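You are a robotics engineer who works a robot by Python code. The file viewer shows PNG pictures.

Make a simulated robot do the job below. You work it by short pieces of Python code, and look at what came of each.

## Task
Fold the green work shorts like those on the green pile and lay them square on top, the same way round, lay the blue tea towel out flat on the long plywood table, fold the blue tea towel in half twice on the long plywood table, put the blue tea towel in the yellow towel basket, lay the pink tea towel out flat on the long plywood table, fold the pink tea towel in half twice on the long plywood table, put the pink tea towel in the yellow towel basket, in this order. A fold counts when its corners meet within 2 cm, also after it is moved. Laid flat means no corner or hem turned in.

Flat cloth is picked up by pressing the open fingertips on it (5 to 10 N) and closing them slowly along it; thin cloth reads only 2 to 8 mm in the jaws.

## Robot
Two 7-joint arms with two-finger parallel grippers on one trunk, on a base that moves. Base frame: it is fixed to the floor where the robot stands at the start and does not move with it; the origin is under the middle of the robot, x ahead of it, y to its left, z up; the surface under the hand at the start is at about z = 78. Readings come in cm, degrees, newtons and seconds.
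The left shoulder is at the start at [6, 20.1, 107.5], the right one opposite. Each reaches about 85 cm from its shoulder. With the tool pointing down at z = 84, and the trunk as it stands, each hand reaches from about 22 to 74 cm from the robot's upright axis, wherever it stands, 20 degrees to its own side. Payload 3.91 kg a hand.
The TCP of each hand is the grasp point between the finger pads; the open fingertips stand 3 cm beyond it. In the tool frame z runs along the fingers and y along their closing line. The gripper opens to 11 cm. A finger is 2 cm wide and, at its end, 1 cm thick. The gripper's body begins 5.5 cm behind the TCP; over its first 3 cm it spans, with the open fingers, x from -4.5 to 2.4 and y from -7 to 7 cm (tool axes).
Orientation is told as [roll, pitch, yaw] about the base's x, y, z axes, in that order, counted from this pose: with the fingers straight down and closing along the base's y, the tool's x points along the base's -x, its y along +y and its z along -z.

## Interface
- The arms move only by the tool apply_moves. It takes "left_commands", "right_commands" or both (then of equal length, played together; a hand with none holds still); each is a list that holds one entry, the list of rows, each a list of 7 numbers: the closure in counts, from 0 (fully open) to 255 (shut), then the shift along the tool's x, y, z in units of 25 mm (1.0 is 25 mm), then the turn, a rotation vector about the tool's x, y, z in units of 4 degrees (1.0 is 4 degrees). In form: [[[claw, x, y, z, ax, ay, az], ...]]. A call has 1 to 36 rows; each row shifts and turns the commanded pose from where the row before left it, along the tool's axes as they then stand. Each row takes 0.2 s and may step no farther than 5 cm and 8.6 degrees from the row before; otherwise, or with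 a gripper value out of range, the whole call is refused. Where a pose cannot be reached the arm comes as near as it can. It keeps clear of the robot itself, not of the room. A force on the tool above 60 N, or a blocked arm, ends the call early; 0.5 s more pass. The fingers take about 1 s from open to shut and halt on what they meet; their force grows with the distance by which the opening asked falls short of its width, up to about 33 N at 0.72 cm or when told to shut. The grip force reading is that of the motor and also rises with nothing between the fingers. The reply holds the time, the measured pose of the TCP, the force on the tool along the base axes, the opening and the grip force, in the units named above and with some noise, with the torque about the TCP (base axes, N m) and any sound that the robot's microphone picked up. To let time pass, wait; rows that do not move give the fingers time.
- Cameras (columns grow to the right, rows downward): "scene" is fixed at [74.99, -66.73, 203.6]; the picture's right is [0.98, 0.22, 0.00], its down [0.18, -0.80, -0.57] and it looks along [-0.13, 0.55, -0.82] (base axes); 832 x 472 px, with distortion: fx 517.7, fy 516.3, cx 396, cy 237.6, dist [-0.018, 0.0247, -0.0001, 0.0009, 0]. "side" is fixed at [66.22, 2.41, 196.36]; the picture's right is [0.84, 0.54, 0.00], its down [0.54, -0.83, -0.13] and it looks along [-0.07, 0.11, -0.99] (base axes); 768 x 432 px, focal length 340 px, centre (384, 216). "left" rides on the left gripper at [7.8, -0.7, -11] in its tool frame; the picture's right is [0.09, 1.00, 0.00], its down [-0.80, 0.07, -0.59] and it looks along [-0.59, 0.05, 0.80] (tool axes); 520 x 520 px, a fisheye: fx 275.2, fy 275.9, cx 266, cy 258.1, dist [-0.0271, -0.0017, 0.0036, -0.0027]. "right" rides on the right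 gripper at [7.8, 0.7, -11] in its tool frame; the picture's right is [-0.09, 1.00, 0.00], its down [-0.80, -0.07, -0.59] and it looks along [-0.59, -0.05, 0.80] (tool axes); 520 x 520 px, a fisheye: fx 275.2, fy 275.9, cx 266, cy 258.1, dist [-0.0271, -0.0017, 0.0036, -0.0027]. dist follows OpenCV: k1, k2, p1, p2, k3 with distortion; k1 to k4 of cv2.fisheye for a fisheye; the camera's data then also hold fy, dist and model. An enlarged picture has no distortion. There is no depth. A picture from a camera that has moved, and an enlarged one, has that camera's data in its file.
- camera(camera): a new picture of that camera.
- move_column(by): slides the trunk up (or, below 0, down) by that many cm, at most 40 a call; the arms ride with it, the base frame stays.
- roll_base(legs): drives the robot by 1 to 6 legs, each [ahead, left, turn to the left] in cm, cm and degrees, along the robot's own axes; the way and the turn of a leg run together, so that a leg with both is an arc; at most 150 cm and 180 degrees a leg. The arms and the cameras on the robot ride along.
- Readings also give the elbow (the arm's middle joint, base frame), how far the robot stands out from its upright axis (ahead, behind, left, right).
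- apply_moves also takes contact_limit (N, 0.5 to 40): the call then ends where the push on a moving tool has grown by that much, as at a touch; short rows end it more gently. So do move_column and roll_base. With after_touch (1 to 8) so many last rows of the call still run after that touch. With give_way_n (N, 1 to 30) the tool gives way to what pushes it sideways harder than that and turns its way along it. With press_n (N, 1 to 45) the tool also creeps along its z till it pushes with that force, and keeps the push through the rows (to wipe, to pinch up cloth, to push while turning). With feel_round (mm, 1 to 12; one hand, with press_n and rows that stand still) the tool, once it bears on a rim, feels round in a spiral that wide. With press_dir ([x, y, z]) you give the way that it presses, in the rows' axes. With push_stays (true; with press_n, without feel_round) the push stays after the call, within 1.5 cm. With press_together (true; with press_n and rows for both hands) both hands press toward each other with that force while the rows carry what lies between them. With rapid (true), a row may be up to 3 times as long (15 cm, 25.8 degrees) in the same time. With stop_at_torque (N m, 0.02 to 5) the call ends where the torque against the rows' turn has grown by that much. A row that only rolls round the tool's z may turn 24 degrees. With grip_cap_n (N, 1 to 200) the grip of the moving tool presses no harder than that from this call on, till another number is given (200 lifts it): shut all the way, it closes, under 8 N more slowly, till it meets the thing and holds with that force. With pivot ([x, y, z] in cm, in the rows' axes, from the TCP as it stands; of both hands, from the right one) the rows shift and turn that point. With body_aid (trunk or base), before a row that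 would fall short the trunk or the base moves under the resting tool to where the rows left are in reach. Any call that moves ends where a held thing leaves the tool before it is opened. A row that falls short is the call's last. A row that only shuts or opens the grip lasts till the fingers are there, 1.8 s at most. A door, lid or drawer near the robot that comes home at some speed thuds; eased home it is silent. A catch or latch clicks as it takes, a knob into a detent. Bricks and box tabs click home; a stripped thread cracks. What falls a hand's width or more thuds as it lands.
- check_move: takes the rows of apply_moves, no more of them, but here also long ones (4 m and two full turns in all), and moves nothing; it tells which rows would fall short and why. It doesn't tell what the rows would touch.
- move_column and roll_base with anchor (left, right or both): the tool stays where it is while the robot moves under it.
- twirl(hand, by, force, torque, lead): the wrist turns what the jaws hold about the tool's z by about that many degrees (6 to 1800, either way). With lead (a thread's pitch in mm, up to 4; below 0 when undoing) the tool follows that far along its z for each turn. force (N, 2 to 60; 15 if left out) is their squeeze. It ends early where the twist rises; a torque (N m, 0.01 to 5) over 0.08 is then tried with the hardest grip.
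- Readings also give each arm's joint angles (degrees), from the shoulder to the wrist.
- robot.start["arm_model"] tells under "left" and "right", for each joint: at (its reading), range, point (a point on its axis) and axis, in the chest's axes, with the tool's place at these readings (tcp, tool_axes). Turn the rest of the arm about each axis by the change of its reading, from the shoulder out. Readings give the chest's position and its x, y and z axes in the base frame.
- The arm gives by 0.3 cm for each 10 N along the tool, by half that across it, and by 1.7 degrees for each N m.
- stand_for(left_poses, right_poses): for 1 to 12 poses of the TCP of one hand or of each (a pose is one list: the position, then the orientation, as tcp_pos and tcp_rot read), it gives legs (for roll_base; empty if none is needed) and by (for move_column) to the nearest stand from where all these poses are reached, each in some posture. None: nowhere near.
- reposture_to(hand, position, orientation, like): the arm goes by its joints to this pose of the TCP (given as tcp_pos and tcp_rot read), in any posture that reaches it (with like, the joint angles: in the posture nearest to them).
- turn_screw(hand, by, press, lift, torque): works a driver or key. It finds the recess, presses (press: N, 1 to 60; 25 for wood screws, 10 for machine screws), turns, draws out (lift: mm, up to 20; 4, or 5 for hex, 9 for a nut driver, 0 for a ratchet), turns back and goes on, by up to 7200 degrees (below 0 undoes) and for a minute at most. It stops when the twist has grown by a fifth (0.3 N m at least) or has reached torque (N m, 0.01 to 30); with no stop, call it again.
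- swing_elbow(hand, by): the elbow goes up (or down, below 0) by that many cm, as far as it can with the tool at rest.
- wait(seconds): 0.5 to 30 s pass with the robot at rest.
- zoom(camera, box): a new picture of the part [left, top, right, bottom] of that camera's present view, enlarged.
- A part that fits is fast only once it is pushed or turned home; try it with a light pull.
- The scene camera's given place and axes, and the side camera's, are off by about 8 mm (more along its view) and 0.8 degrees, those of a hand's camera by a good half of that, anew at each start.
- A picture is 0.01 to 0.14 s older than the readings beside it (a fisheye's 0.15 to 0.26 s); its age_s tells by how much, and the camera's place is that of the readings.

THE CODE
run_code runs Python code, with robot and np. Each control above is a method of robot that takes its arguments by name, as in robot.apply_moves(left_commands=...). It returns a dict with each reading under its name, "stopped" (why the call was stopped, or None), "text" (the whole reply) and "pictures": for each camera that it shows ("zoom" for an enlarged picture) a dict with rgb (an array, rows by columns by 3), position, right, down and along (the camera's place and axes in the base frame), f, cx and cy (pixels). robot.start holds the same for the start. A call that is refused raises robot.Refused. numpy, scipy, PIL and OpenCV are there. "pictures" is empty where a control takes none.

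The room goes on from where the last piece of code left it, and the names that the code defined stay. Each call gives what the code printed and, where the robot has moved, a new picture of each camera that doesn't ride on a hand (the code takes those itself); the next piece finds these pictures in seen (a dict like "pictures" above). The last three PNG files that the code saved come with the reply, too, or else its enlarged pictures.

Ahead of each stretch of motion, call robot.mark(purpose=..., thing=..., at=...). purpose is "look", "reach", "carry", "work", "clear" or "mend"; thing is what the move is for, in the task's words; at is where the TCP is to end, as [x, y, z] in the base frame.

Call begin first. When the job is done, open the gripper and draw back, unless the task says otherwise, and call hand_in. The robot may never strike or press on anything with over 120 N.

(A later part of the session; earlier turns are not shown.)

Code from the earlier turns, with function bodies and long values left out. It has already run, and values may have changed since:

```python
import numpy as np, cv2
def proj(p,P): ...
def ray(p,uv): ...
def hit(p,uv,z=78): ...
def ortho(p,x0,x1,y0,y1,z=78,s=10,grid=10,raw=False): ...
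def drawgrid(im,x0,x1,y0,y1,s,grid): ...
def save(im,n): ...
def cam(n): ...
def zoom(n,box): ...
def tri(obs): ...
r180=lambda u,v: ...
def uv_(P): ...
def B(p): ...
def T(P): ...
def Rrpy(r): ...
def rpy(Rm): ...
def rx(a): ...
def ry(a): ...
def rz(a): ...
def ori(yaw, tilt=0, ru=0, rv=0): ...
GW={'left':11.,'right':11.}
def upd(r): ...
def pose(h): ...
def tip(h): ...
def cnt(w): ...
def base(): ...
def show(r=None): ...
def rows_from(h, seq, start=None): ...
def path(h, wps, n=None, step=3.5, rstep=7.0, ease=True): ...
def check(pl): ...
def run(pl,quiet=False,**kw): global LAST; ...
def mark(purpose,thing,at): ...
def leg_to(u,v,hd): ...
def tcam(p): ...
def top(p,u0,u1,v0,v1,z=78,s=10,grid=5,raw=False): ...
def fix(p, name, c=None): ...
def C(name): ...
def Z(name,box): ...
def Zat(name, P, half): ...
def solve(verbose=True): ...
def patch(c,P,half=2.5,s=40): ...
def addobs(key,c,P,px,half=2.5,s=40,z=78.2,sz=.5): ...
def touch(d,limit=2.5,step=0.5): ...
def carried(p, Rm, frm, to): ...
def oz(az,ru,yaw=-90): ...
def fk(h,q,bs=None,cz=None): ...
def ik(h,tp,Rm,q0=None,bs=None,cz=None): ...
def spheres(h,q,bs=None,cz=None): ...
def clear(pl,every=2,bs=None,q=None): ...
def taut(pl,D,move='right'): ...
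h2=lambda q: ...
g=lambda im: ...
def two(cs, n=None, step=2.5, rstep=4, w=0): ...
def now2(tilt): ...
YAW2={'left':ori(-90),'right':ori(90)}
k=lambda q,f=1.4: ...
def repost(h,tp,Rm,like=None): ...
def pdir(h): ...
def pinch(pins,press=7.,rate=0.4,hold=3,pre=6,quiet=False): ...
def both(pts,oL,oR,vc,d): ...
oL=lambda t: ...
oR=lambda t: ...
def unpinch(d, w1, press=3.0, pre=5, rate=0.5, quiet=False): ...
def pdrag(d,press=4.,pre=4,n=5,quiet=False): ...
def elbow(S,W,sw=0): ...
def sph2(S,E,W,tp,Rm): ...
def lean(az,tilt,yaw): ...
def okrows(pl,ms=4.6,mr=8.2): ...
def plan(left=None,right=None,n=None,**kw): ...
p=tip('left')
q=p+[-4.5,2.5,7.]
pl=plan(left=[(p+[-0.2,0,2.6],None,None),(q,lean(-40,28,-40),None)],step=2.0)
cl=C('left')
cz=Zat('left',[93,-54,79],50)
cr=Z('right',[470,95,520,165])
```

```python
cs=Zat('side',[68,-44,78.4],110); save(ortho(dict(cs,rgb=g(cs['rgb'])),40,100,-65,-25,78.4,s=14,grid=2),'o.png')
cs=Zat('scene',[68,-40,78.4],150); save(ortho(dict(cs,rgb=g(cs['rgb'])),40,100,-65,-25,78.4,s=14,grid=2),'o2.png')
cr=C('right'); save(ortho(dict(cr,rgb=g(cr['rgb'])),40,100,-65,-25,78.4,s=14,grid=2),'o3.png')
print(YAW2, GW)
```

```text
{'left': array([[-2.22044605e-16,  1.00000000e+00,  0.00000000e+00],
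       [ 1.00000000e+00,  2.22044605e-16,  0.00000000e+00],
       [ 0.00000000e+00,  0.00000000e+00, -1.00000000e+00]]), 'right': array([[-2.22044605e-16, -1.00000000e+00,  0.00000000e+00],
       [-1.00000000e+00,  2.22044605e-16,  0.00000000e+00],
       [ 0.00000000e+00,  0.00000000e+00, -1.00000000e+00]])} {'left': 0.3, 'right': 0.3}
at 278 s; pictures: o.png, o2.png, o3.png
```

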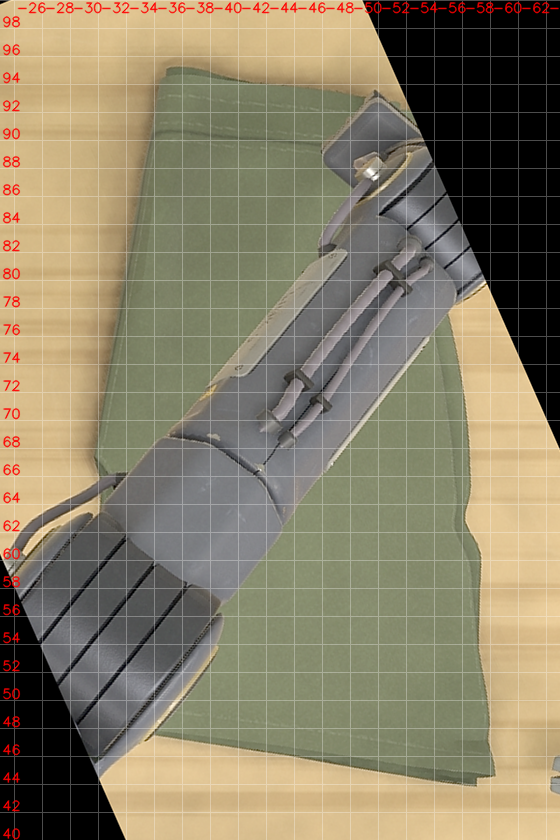

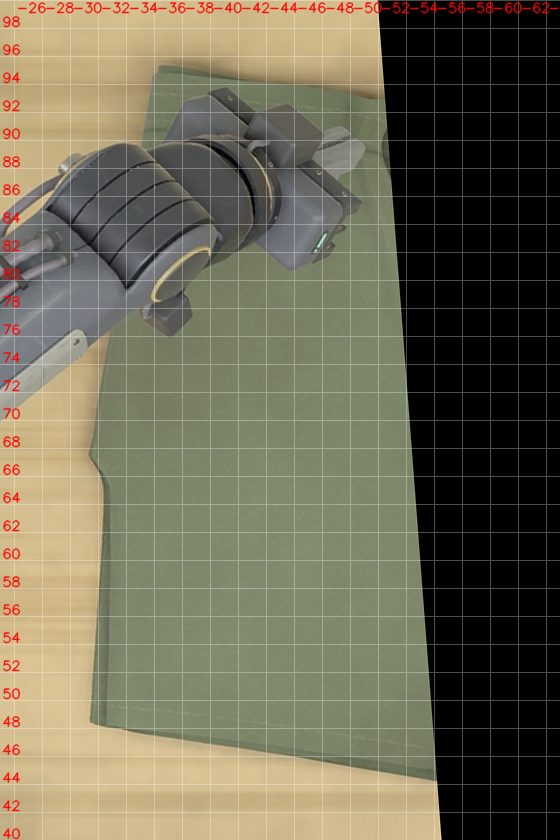

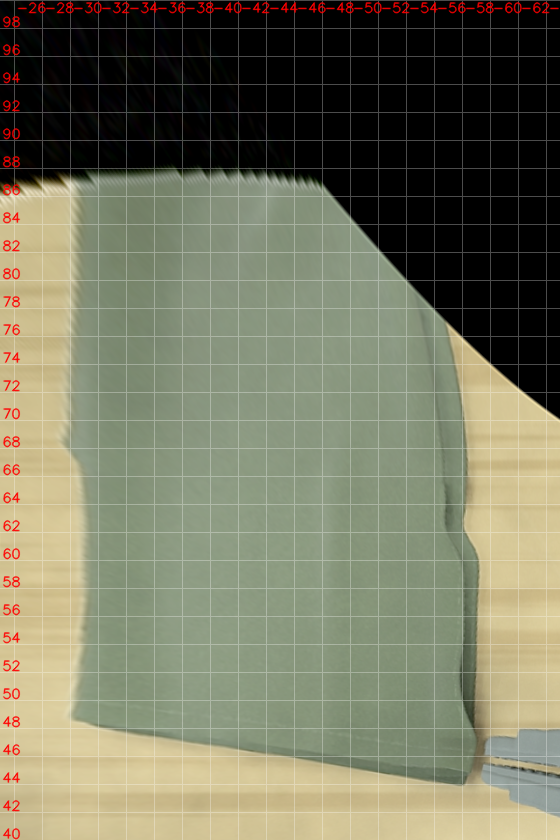

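```python
AZ=-9.3; GA=rz(AZ)@np.array([1.,0,0]); GB=rz(AZ)@np.array([0,1.,0])
SP=73.05
PL=SP*GA-23.7*GB; PR=SP*GA-44.0*GB; print(PL,PR)
mark('reach','green work shorts: cross-fold line',PL+[0,0,85])
r=upd(robot.roll_base(legs=[leg_to(15.5,-36.9,AZ)])); show(r)
RL=rz(AZ)@YAW2['left']; RR=rz(AZ)@YAW2['right']
pl=plan(left=[((80,-38,89),ori(-62,8),5),(PL+[0,0,85],RL,9.5)],right=[((60,-64,87),ori(-45,0,25),2),((62,-60,88),ori(20,0,5),6),(PR+[0,0,85],RR,9.5)],step=3.5,rstep=8)
print(len(pl['left'])); print(check(pl)['text'][:600]); clear(pl,3)
```

```text
[ 68.25979952 -35.19363961   0.        ] [ 64.97924195 -55.22681065   0.        ]
left tip [ 93.16 -42.28  86.02] zdir [ 0.45 -0.16 -0.88] w 0.19 gf 0.1 F [ 0.1  0.5 -0.6] q [-11.1, 75.9, -7.2, 39.4, -16.6, 40.1, 5.6] elb [ 56. -26. 118.]
right tip [ 57.35 -67.45  82.47] zdir [-0.16  0.75 -0.64] w 0.31 gf 0.0 F [-1.3 -0.9 -3.3] q [21.4, 58.1, -6.7, 74.7, 22.4, 76.7, 34.3] elb [ 42. -78. 122.]
base [ 15.  -37.   -9.5] chest z 108.33 t 280.3
24
24 rows: every row is in reach
every row is in reach
row, arm-arm gap, ik err [(0, 29.1, 0.0), (3, 26.5, 0.0), (6, 22.9, 0.0), (9, 19.7, 0.0), (12, 17.6, 0.0), (15, 16.0, 0.0), (18, 13.3, 0.0), (21, 9.4, 0.0), (23, 8.3, 0.0)]
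{'left': array([ -7.,  53.,   6.,  87., -33.,  50., -55.]), 'right': array([ -5.,  54.,  10.,  86., -36.,  51., -53.])}
at 280 s; pictures: scene, side
```

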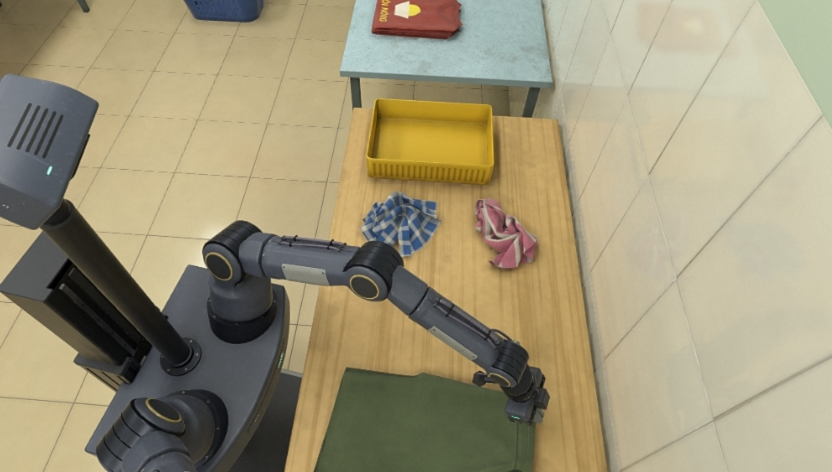

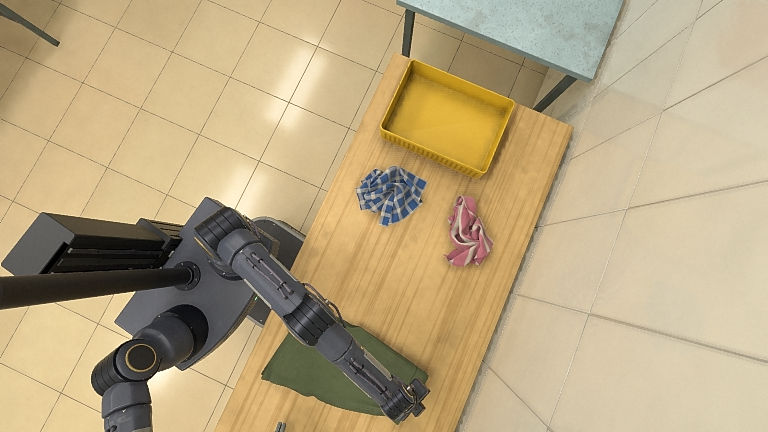

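```python
cl=C('left'); save(ortho(dict(cl,rgb=g(cl['rgb'])),76,100,-62,-30,78.7,s=20,grid=2),'o0.png')
r=run(pl)
cl=C('left'); cr=C('right')
save(ortho(dict(cl,rgb=g(cl['rgb'])),40,100,-65,-25,78.4,s=14,grid=2),'o.png')
save(ortho(dict(cr,rgb=g(cr['rgb'])),40,100,-65,-25,78.4,s=14,grid=2),'o2.png')
```

```text
left tip [ 68.25 -35.09  84.98] zdir [-0.   -0.01 -1.  ] w 9.33 gf 0.1 F [-0.3 -0.2 -0.1] q [-7.0, 50.9, 6.6, 88.6, -33.0, 49.8, -55.1] elb [ 51. -18. 129.]
right tip [ 65.02 -55.27  85.  ] zdir [-0. -0. -1.] w 9.33 gf 0.1 F [-0.2 -0.1  0. ] q [-6.1, 51.9, 9.6, 87.7, -36.0, 51.4, -52.3] elb [ 43. -67. 128.]
base [ 15.  -37.   -9.5] chest z 107.54 t 286.2
at 286 s; pictures: scene, side, o0.png, o.png, o2.png
```

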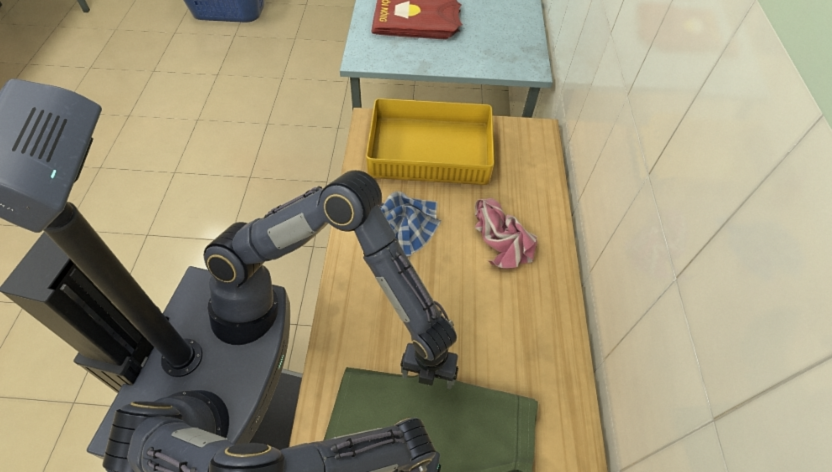

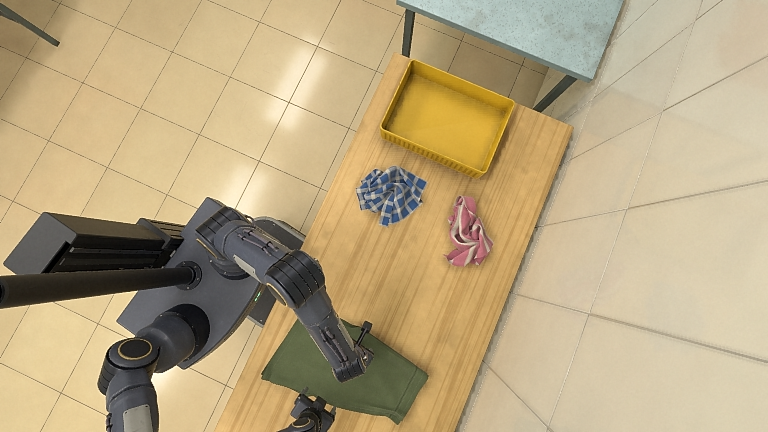

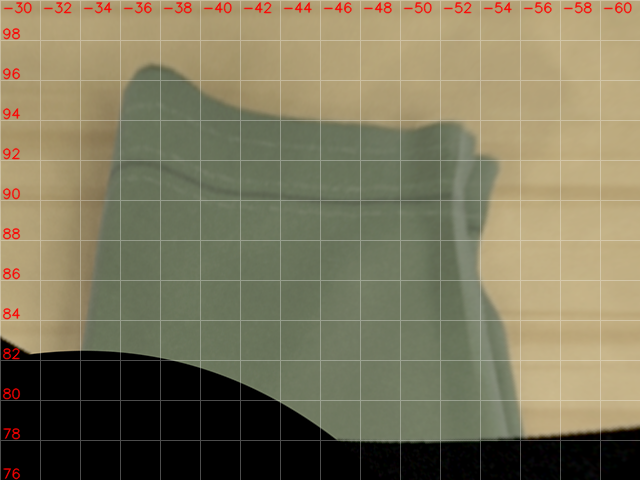

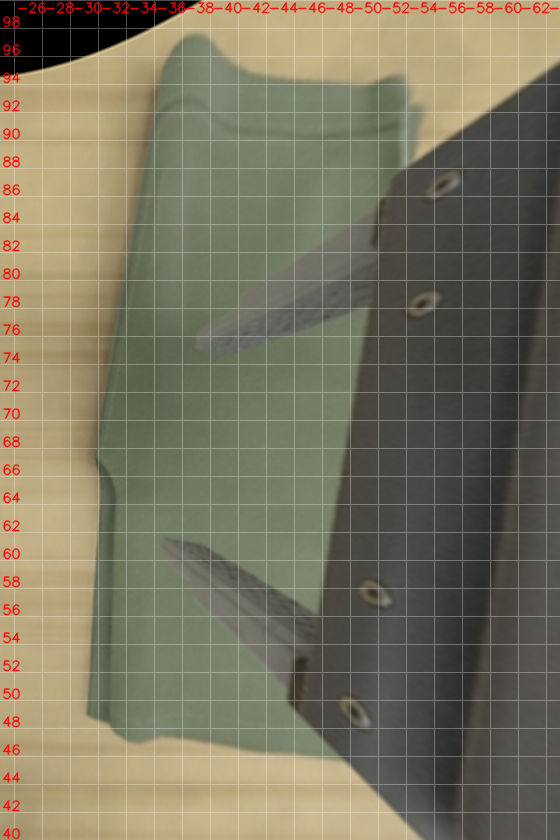

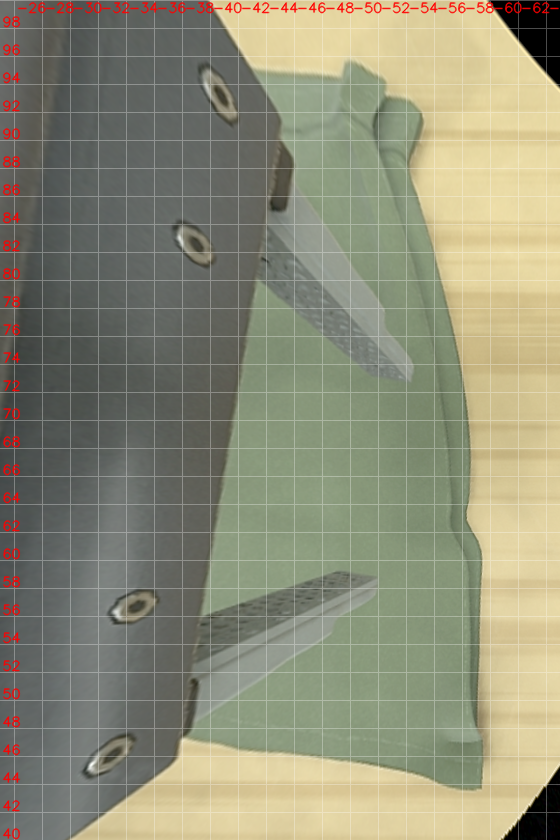

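```python
PL=SP*GA-24.0*GB; PR=SP*GA-43.4*GB
mark('reach','green work shorts: cross-fold line',PL+[0,0,78.6])
pl=plan(left=[(PL+[0,0,79.1],RL,9.5)],right=[(PR+[0,0,79.1],RR,9.5)],step=1.5); r=run(pl,quiet=True)
mark('work','green work shorts: pinch all layers',PL+[0,0,78.4])
r=pinch({'left':None,'right':None},press=9.,rate=0.45,hold=4,pre=6)
cl=Zat('left',PL+[0,0,80.5],90); cr=Zat('right',PR+[0,0,80.5],90)
save(g(cl['rgb']),'l.png'); save(g(cr['rgb']),'r.png')
```

```text
STOPPED: stopped in row 25 (left hand): the held thing left the tool; the commanded pose is now the measured one
left tip [ 68.54 -35.59  78.82] zdir [ 0.01 -0.   -1.  ] w 1.02 gf 10.2 F [-0.1  0.2  3.5] q [-7.1, 58.6, 3.7, 87.3, -35.8, 42.3, -52.1] elb [ 53. -20. 125.]
right tip [ 65.35 -54.59  78.62] zdir [ 0.01  0.   -1.  ] w 1.33 gf 5.2 F [-0.4  0.1  4. ] q [-5.9, 59.7, 6.8, 86.7, -38.8, 43.5, -49.7] elb [ 46. -66. 125.]
base [ 15.  -37.   -9.5] chest z 107.52 t 297.4
at 297 s; pictures: scene, side, l.png, r.png
```

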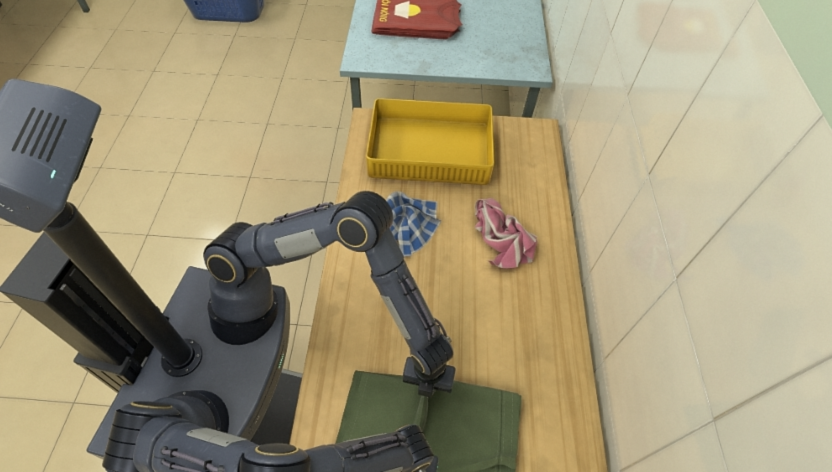

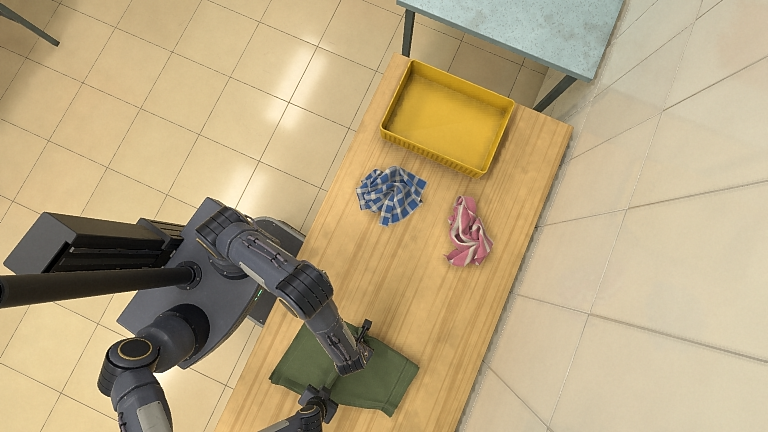

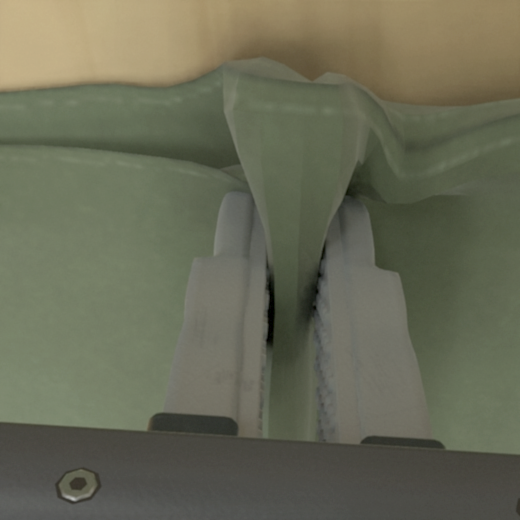

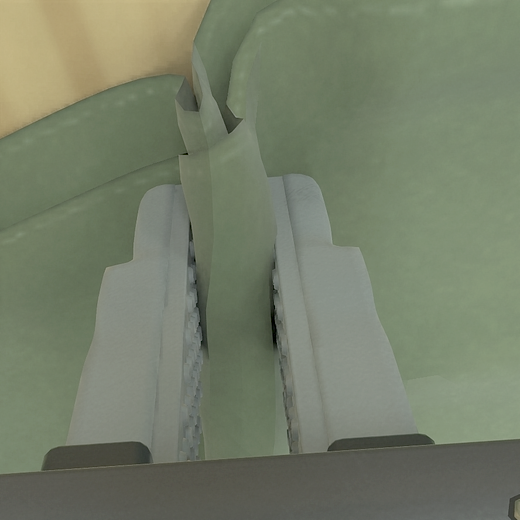

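```python
pl={h:[(tip(h),pose(h)[1],w) for w in (0.5,0,0,0,0)] for h in('left','right')}
r=run(pl,press_n=7.,press_dir=[0,0,1])
cl=Zat('left',PL+[0,0,80.5],90); cr=Zat('right',PR+[0,0,80.5],90)
save(g(cl['rgb']),'l.png'); save(g(cr['rgb']),'r.png')
```

```text
left tip [ 68.52 -35.62  78.66] zdir [ 0.02 -0.   -1.  ] w 0.84 gf 12.9 F [ 0.2 -0.4  6.5] q [-7.1, 58.8, 3.5, 87.5, -36.0, 41.8, -51.9] elb [ 53. -20. 125.]
right tip [ 65.34 -54.54  78.71] zdir [ 0.01  0.   -1.  ] w 1.05 gf 26.4 F [-1.   0.3  6.8] q [-6.0, 59.6, 6.9, 86.7, -38.7, 43.6, -49.7] elb [ 46. -66. 125.]
base [ 15.  -37.   -9.5] chest z 107.54 t 303.9
at 305 s; pictures: scene, side, l.png, r.png
```

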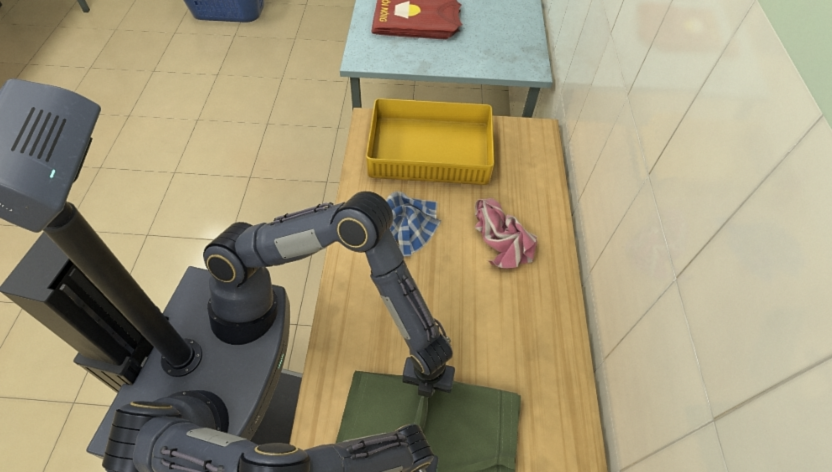

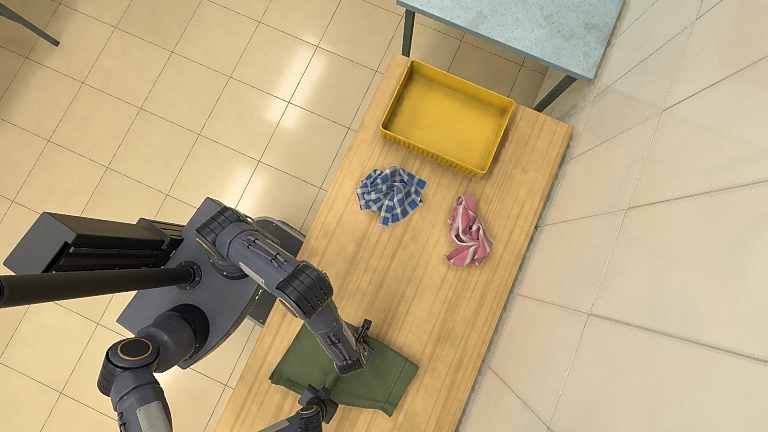

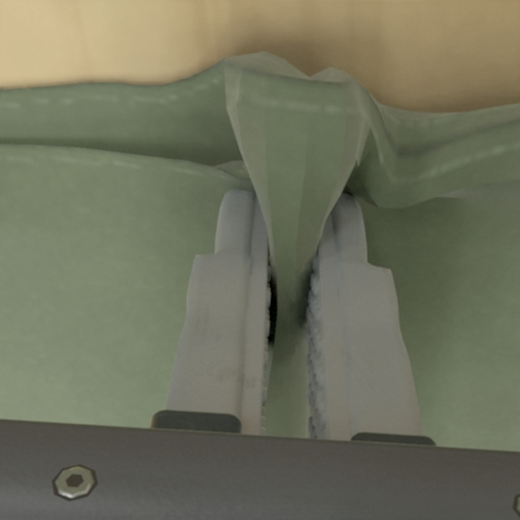

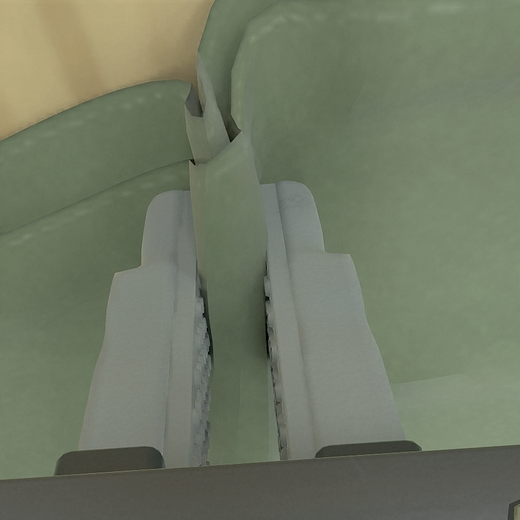

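```python
print(LAST['text'][:1500])
cr=Zat('right',PR-2.0*GB+[0,0,81],45); save(g(cr['rgb']),'r.png')
cl=Zat('left',PL+2.0*GB+[0,0,81],45); save(g(cl['rgb']),'l.png')
cs=Zat('side',PR+[0,0,80],45); save(g(cs['rgb']),'s.png')
```

```text
t: 303.9
left_tcp_pos: [73.15, -24.59, 81.66]
left_tcp_rot: [1.0, 0.0, -90.1]
left_wrist_force: [0.3, -0.4, 6.5]
left_mean force: [0.18, -0.16, 6.86]
left_moment: [0.03, -0.11, 0.01]
left_grip_width: 0.84
left_finger_force: 12.9
left_joint angles: [-7.1, 58.8, 3.5, 87.5, -36.0, 41.8, -51.9]
left_elbow: [55.8, -11.8, 125.2]
right_tcp_pos: [72.96, -43.79, 81.71]
right_tcp_rot: [-0.6, -0.3, 89.4]
right_wrist_force: [-1.0, 0.1, 6.8]
right_mean force: [-0.94, 0.14, 6.94]
right_moment: [-0.01, 0.08, -0.01]
right_grip_width: 1.05
right_finger_force: 26.4
right_joint angles: [-6.0, 59.6, 6.9, 86.7, -38.7, 43.6, -49.7]
right_elbow: [55.7, -57.7, 124.6]
left joints allow a turn about the tool's z of: [140.0, -290.0]
right joints allow a turn about the tool's z of: [290.0, -140.0]
trunk travel left (down, up): [-52.0, 7.0]
robot x, y, heading: [20.56, -34.2, -0.6]
stands out: [58.0, 29.0, 29.0, 30.0]
chest position: [21.11, -34.26, 107.54]
chest axes: [[1.0, -0.0088, -0.0019], [0.0088, 1.0, 0.0], [0.0019, 0.0, 1.0]]
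at 305 s; pictures: r.png, l.png, s.png
```

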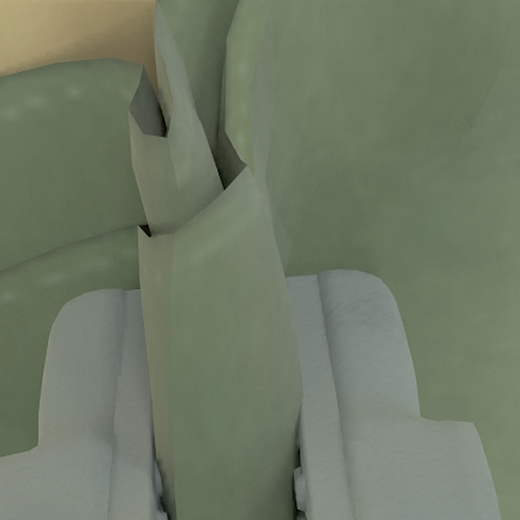

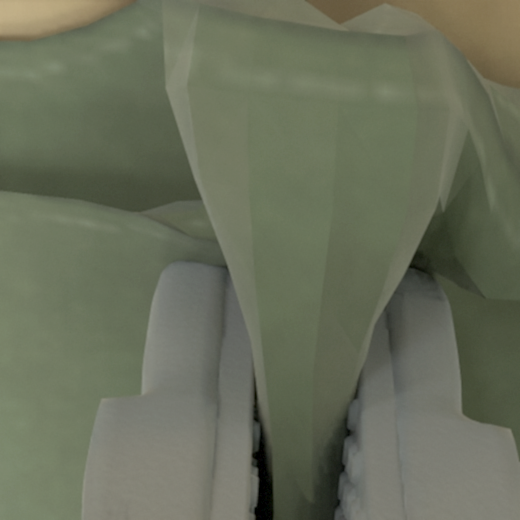

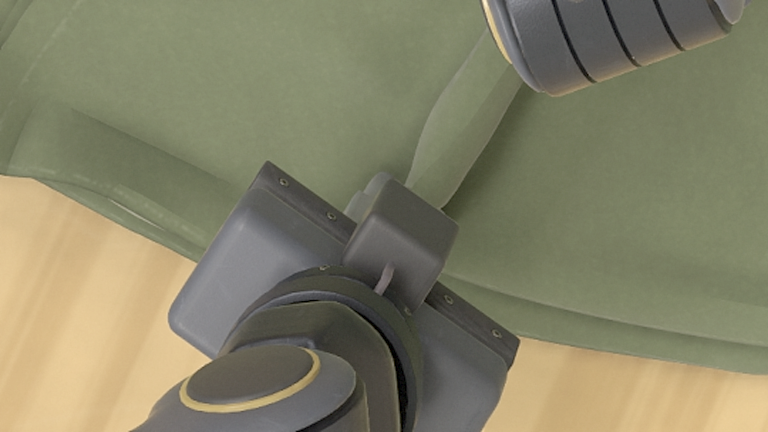

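```python
cs=Zat('side',[68,-44,78.4],110); save(ortho(dict(cs,rgb=g(cs['rgb'])),44,96,-65,-25,78.6,s=16,grid=2),'o.png')
cs=Zat('scene',[68,-40,78.4],150); save(ortho(dict(cs,rgb=g(cs['rgb'])),44,96,-65,-25,78.6,s=16,grid=2),'o2.png')
r=upd(robot.wait(seconds=0.5)); show(r)
```

```text
left tip [ 68.52 -35.62  78.66] zdir [ 0.02 -0.   -1.  ] w 0.84 gf 13.0 F [ 0.3 -0.5  6.4] q [-7.1, 58.8, 3.5, 87.5, -36.0, 41.8, -51.9] elb [ 53. -20. 125.]
right tip [ 65.34 -54.54  78.72] zdir [ 0.01  0.   -1.  ] w 1.05 gf 25.5 F [-1.1  0.2  6.7] q [-6.0, 59.6, 6.9, 86.7, -38.7, 43.6, -49.7] elb [ 46. -66. 125.]
base [ 15.  -37.   -9.5] chest z 107.54 t 305.6
at 306 s; pictures: scene, side, o.png, o2.png
```

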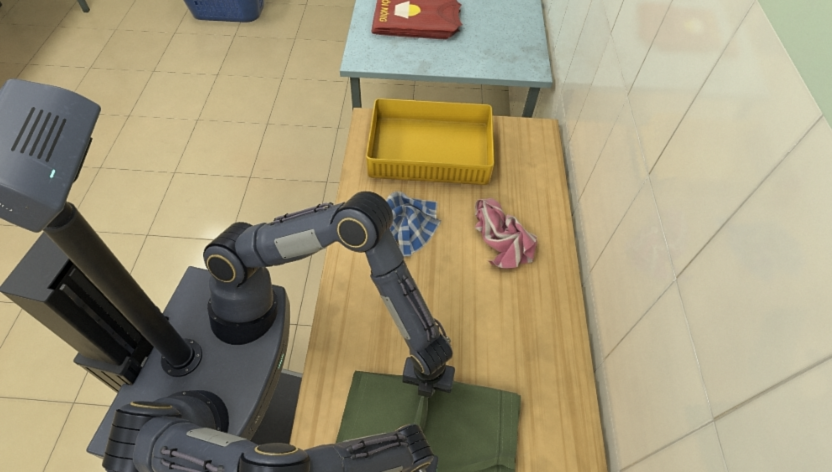

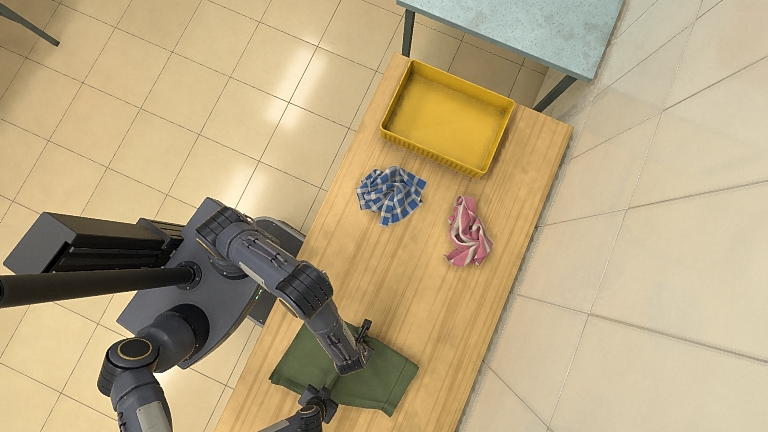

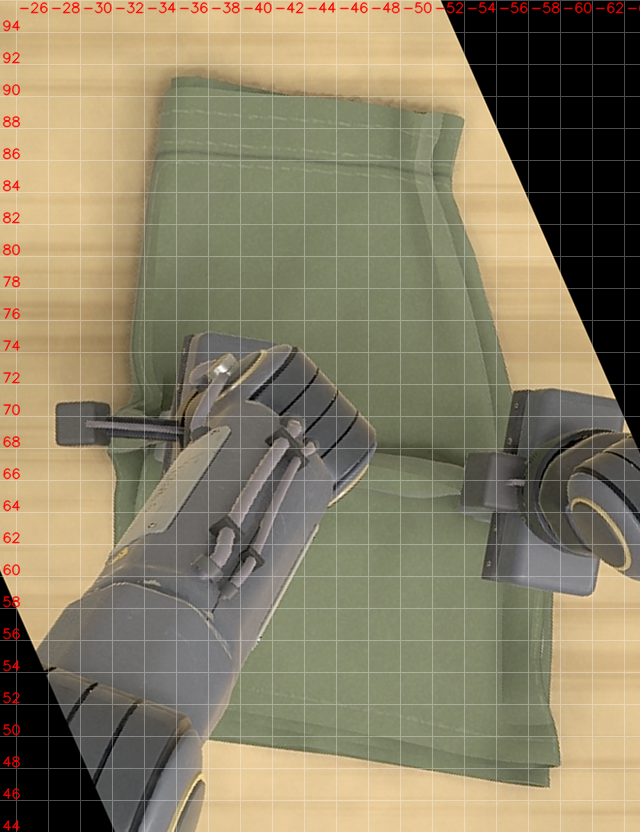

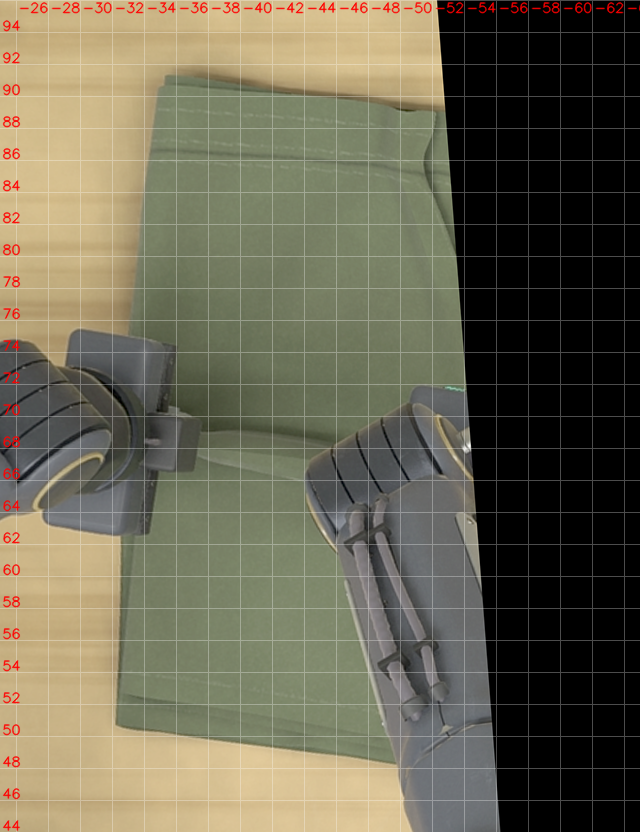

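```python
def gortho(c,s0,s1,t0,t1,z,sc=40,grid=1):
    xs=s1-(np.arange(int((s1-s0)*sc))+.5)/sc; ys=t1-(np.arange(int((t1-t0)*sc))+.5)/sc
    X,Y=np.meshgrid(xs,ys,indexing='ij'); P=X[...,None]*GA+Y[...,None]*GB+np.array([0,0,z])
    uv=proj(c,P).astype(np.float32)
    im=cv2.remap(np.ascontiguousarray(g(c['rgb'])),uv[...,0],uv[...,1],cv2.INTER_CUBIC)
    return drawgrid(im,s0,s1,t0,t1,sc,grid)
def st(p): return np.round([p@GA,p@GB,p[2]],2)
cl=Zat('left',PL+2*GB+[0,0,78.5],130); cr=Zat('right',PR-2*GB+[0,0,78.5],130)
save(gortho(cl,65,81,-28,-17,78.4),'l.png'); save(gortho(cr,65,81,-50,-39,78.4),'r.png')
print(st(tip('left')),st(tip('right')))
```

```text
[ 73.37 -24.08  78.66] [ 73.3  -43.26  78.72]
at 306 s; pictures: l.png, r.png
```

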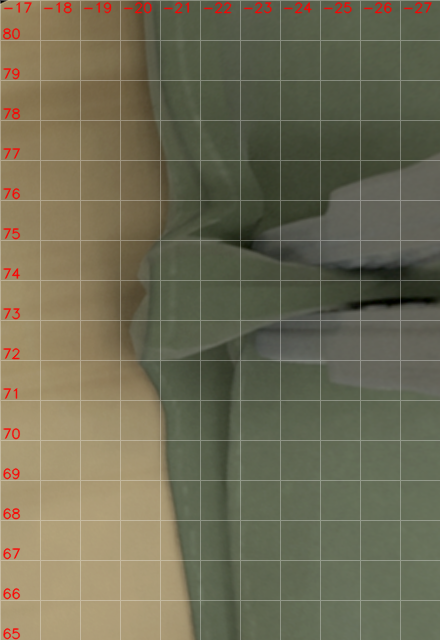

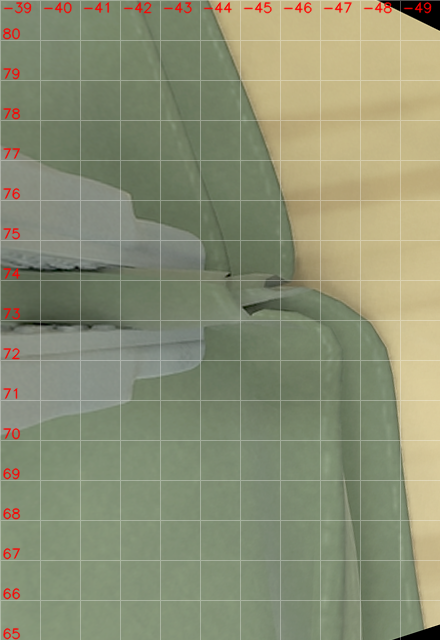

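```python
def SP3(s,t,z): return s*GA+t*GB+np.array([0,0,z])
def RG(h,a=0,b=0): return rz(AZ)@ry(-a)@rx(b)@YAW2[h]
mark('mend','green work shorts: even out the lower leg',SP3(72.5,-21.6,78.6))
pl=plan(left=[(SP3(73.35,-24.05,79.2),RG('left',0),0.),(SP3(73.1,-24.0,79.3),RG('left',2),3.0),(SP3(73.0,-23.6,79.4),RG('left',5),4.0),(SP3(73.0,-21.7,79.4),RG('left',9),4.0),(SP3(72.5,-21.6,79.1),RG('left',9),3.2)],n=14)
pl['left']+=[pl['left'][-1]]
r=run(pl)
cl=Zat('left',PL+2*GB+[0,0,79.5],110); save(gortho(cl,65,81,-28,-17,78.4),'l.png'); save(g(cl['rgb']),'l2.png')
```

```text
left tip [ 68.06 -33.02  78.88] zdir [ 0.15 -0.03 -0.99] w 3.13 gf 0.1 F [ 0.4 -0.7  0.8] q [-9.1, 53.8, -2.7, 98.2, -42.4, 28.3, -46.1] elb [ 52. -20. 128.]
right tip [ 65.34 -54.52  78.71] zdir [ 0.01  0.   -1.  ] w 1.05 gf 25.3 F [-1.1  0.4  6.7] q [-6.0, 59.6, 6.9, 86.7, -38.7, 43.6, -49.7] elb [ 46. -66. 125.]
base [ 15.  -37.   -9.5] chest z 107.54 t 308.7
at 309 s; pictures: scene, side, l.png, l2.png
```

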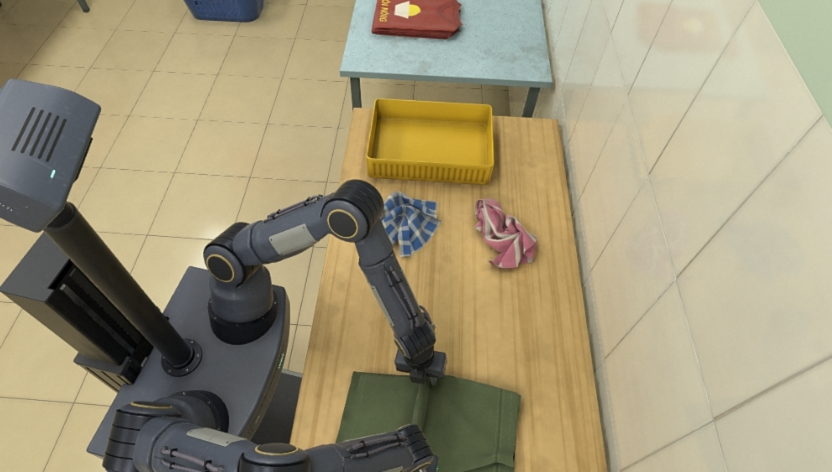

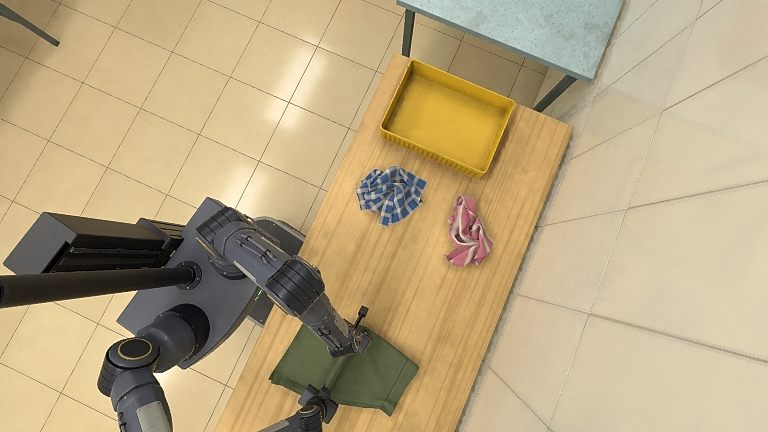

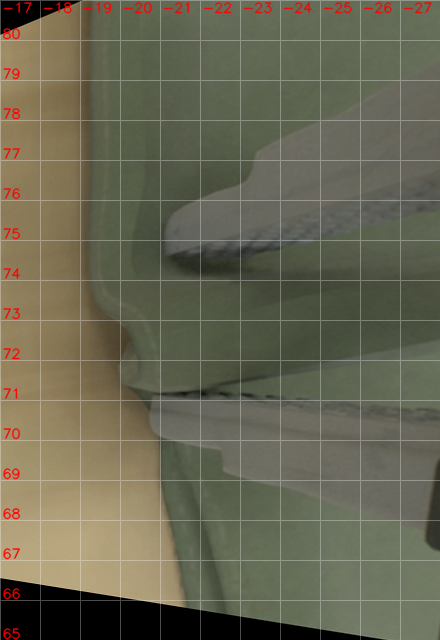

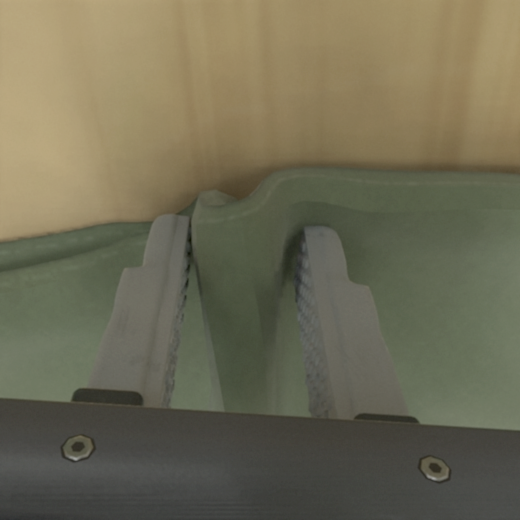

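```python
cs=Zat('scene',[66,-40,78.4],130); save(gortho(cs,52,100,-50,-16,78.5,sc=18,grid=2),'o2.png')
cs=Zat('side',[68,-44,78.4],110); save(gortho(cs,52,100,-52,-16,78.5,sc=18,grid=2),'o.png')
cs=Zat('scene',tip('left')+[0,-3,1],50); save(g(cs['rgb']),'s.png')
```

```text
at 309 s; pictures: o2.png, o.png, s.png
```

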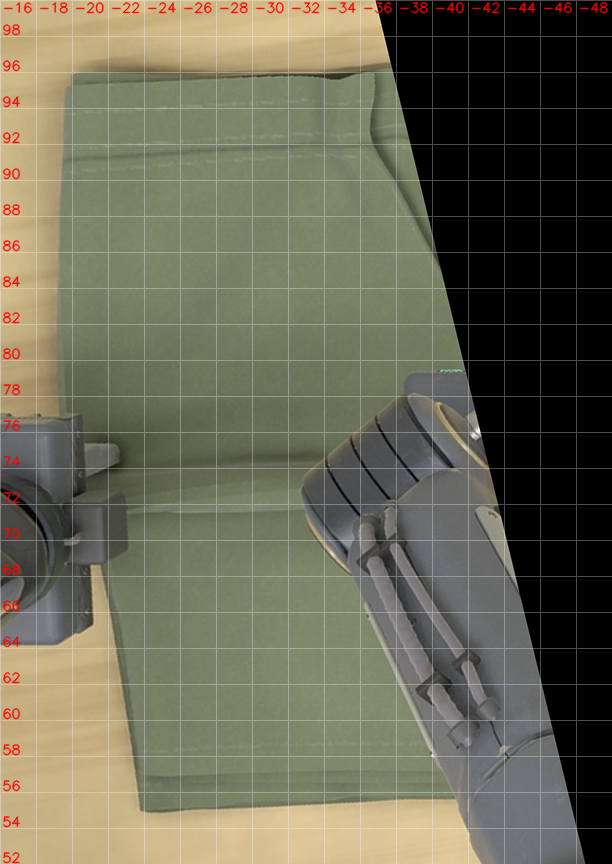

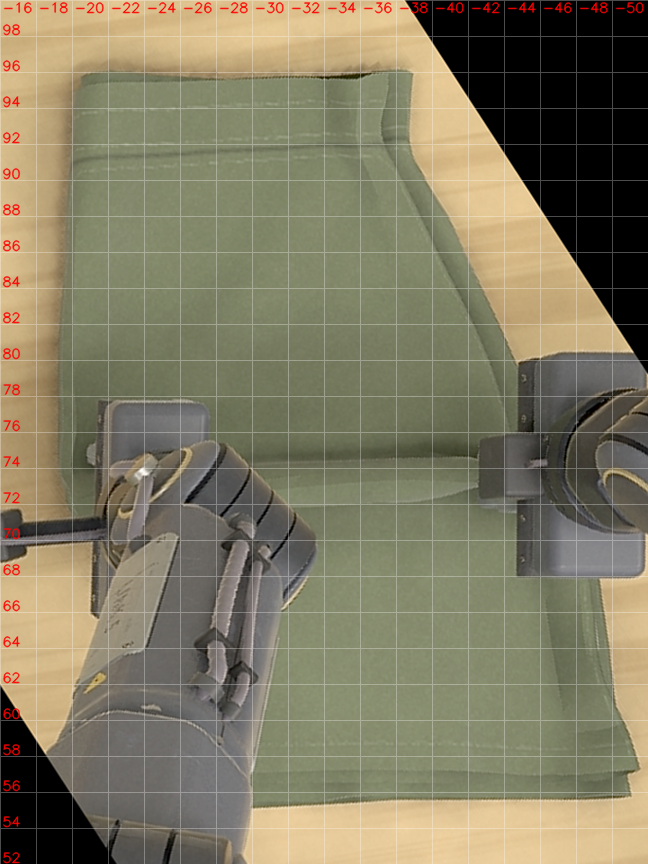

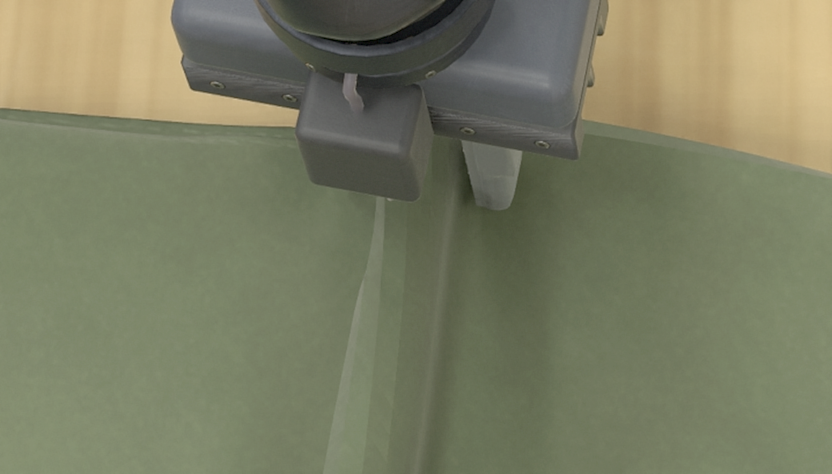

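```python
q=SP3(58.7,-33,78.7)
mark('mend','green work shorts: draw the upper hem level',q)
pl=plan(left=[(SP3(72.3,-21.4,83.5),RG('left',6),3.6),(SP3(66,-26,84.5),RG('left',3,-4),1.8),(SP3(59.5,-32,82),RG('left',0,-8),0.3),(SP3(58.7,-33,79.3),RG('left',0,-8),0.3)],step=2.5)
print(len(pl['left']),check(pl)['text'][:200]); pl2=dict(pl,right=[(tip('right'),pose('right')[1],0)]*len(pl['left'])); clear(pl2,3)
r=run(pl)
cl=C('left'); save(gortho(cl,50,80,-50,-16,78.5,sc=20,grid=2),'l.png')
cs=Zat('scene',[66,-40,78.4],130); save(gortho(cs,52,100,-50,-16,78.5,sc=18,grid=2),'o2.png')
```

```text
12 rows: every row is in reach
12 every row is in reach
row, arm-arm gap, ik err [(0, 10.1, 0.0), (3, 10.5, 0.0), (6, 9.2, 0.0), (9, 7.3, 0.0), (11, 7.0, 0.0)]
{'left': array([-21.,  53.,   2., 113., -35.,  22., -35.]), 'right': array([ -6.,  61.,   7.,  85., -38.,  45., -51.])}
left tip [ 52.53 -42.04  79.23] zdir [-0.02 -0.13 -0.99] w 0.28 gf 0.1 F [-0.2 -0.2 -0.2] q [-21.4, 53.0, 1.6, 114.1, -36.5, 21.6, -32.5] elb [ 49. -25. 130.]
right tip [ 65.34 -54.53  78.71] zdir [ 0.01  0.   -1.  ] w 1.05 gf 26.0 F [-0.9  0.3  6.8] q [-5.9, 59.6, 6.9, 86.7, -38.7, 43.6, -49.8] elb [ 46. -66. 125.]
base [ 15.  -37.   -9.5] chest z 107.54 t 311.6
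at 312 s; pictures: scene, side, l.png, o2.png
```

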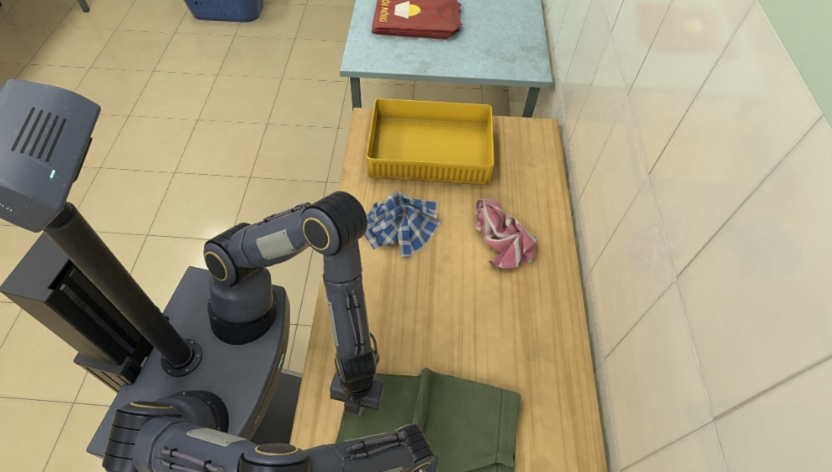

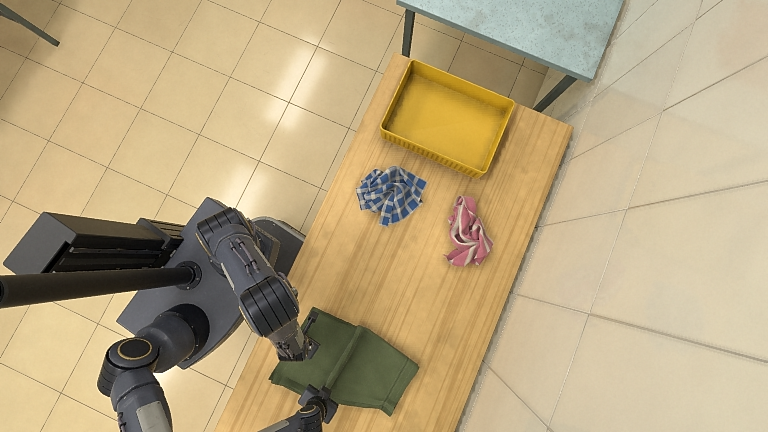

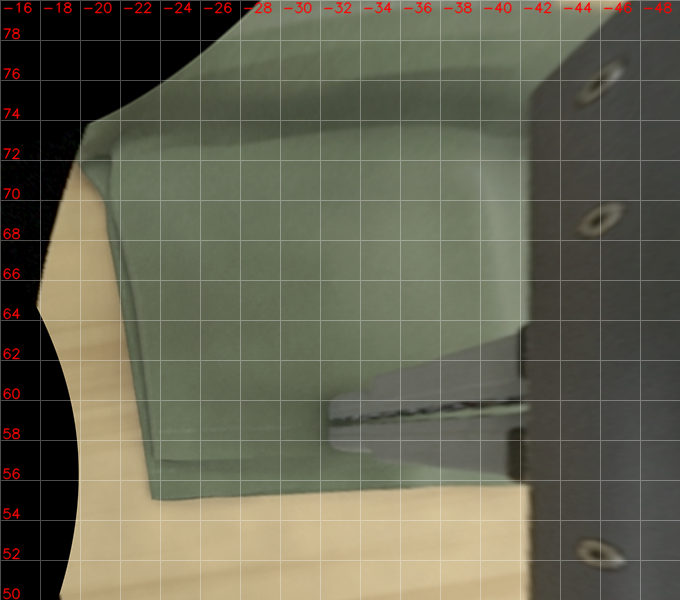

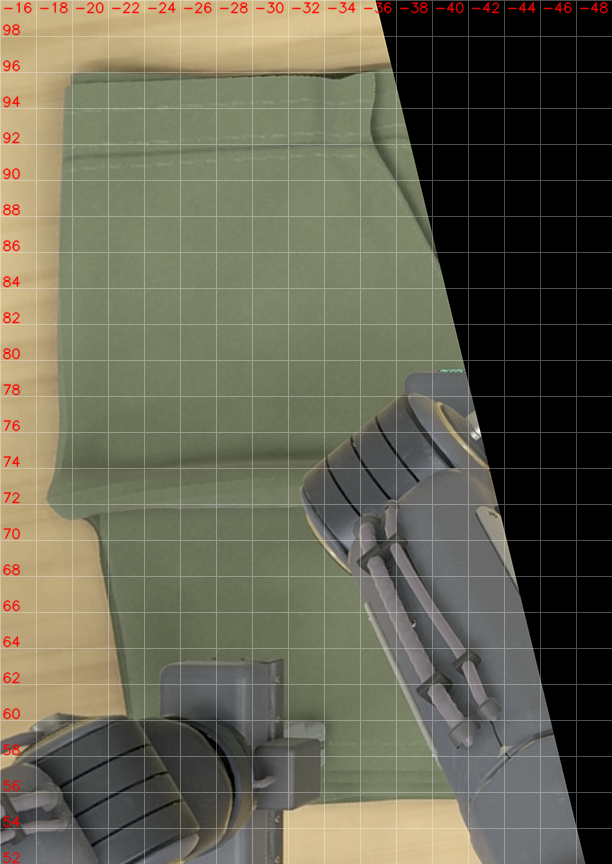

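```python
cz=Zat('left',SP3(72,-21.5,80),60); save(g(cz['rgb']),'l0.png')
pr=tip('right'); Rr=pose('right')[1]; pL=tip('left'); Rl=pose('left')[1]
pl={'right':[(pr+[0,0,dz],Rr,w) for dz,w in((.3,0),(.55,1.7),(.55,1.8),(.55,1.8))],'left':[(pL+[0,0,-dz],Rl,0.3) for dz in(.1,.25,.4,.4)]}
r=run(pl)
r=pdrag({'left':-1.7*GA+0.15*GB},press=1.6,pre=4,n=5)
cl=C('left'); save(gortho(cl,50,80,-50,-16,78.5,sc=20,grid=2),'l.png')
cs=Zat('side',[60,-48,78.4],90); save(gortho(cs,52,80,-54,-30,78.5,sc=24,grid=2),'o.png')
```

```text
left tip [ 52.57 -42.08  78.82] zdir [-0.02 -0.13 -0.99] w 0.28 gf 0.0 F [-0.2 -0.1  0. ] q [-21.5, 53.7, 1.3, 113.9, -36.7, 21.1, -32.3] elb [ 49. -25. 130.]
right tip [ 65.29 -54.63  78.94] zdir [ 0.01  0.01 -1.  ] w 1.83 gf 0.6 F [-0.  -0.1  0.1] q [-5.8, 59.2, 7.0, 87.0, -38.6, 43.8, -49.9] elb [ 46. -66. 125.]
base [ 15.  -37.   -9.5] chest z 107.53 t 312.5
left tip [ 50.94 -41.7   78.69] zdir [-0.02 -0.13 -0.99] w 0.28 gf 0.0 F [ 0.3 -0.4  1.3] q [-24.0, 53.2, -0.7, 117.1, -37.3, 18.0, -30.0] elb [ 48. -26. 130.]
right tip [ 65.27 -54.62  78.94] zdir [ 0.01  0.01 -1.  ] w 1.83 gf 1.0 F [-0.4  0.3  0. ] q [-5.9, 59.2, 7.0, 87.0, -38.5, 43.8, -49.9] elb [ 46. -66. 125.]
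base [ 15.  -37.   -9.5] chest z 107.54 t 314.8
at 315 s; pictures: scene, side, l0.png, l.png, o.png
```

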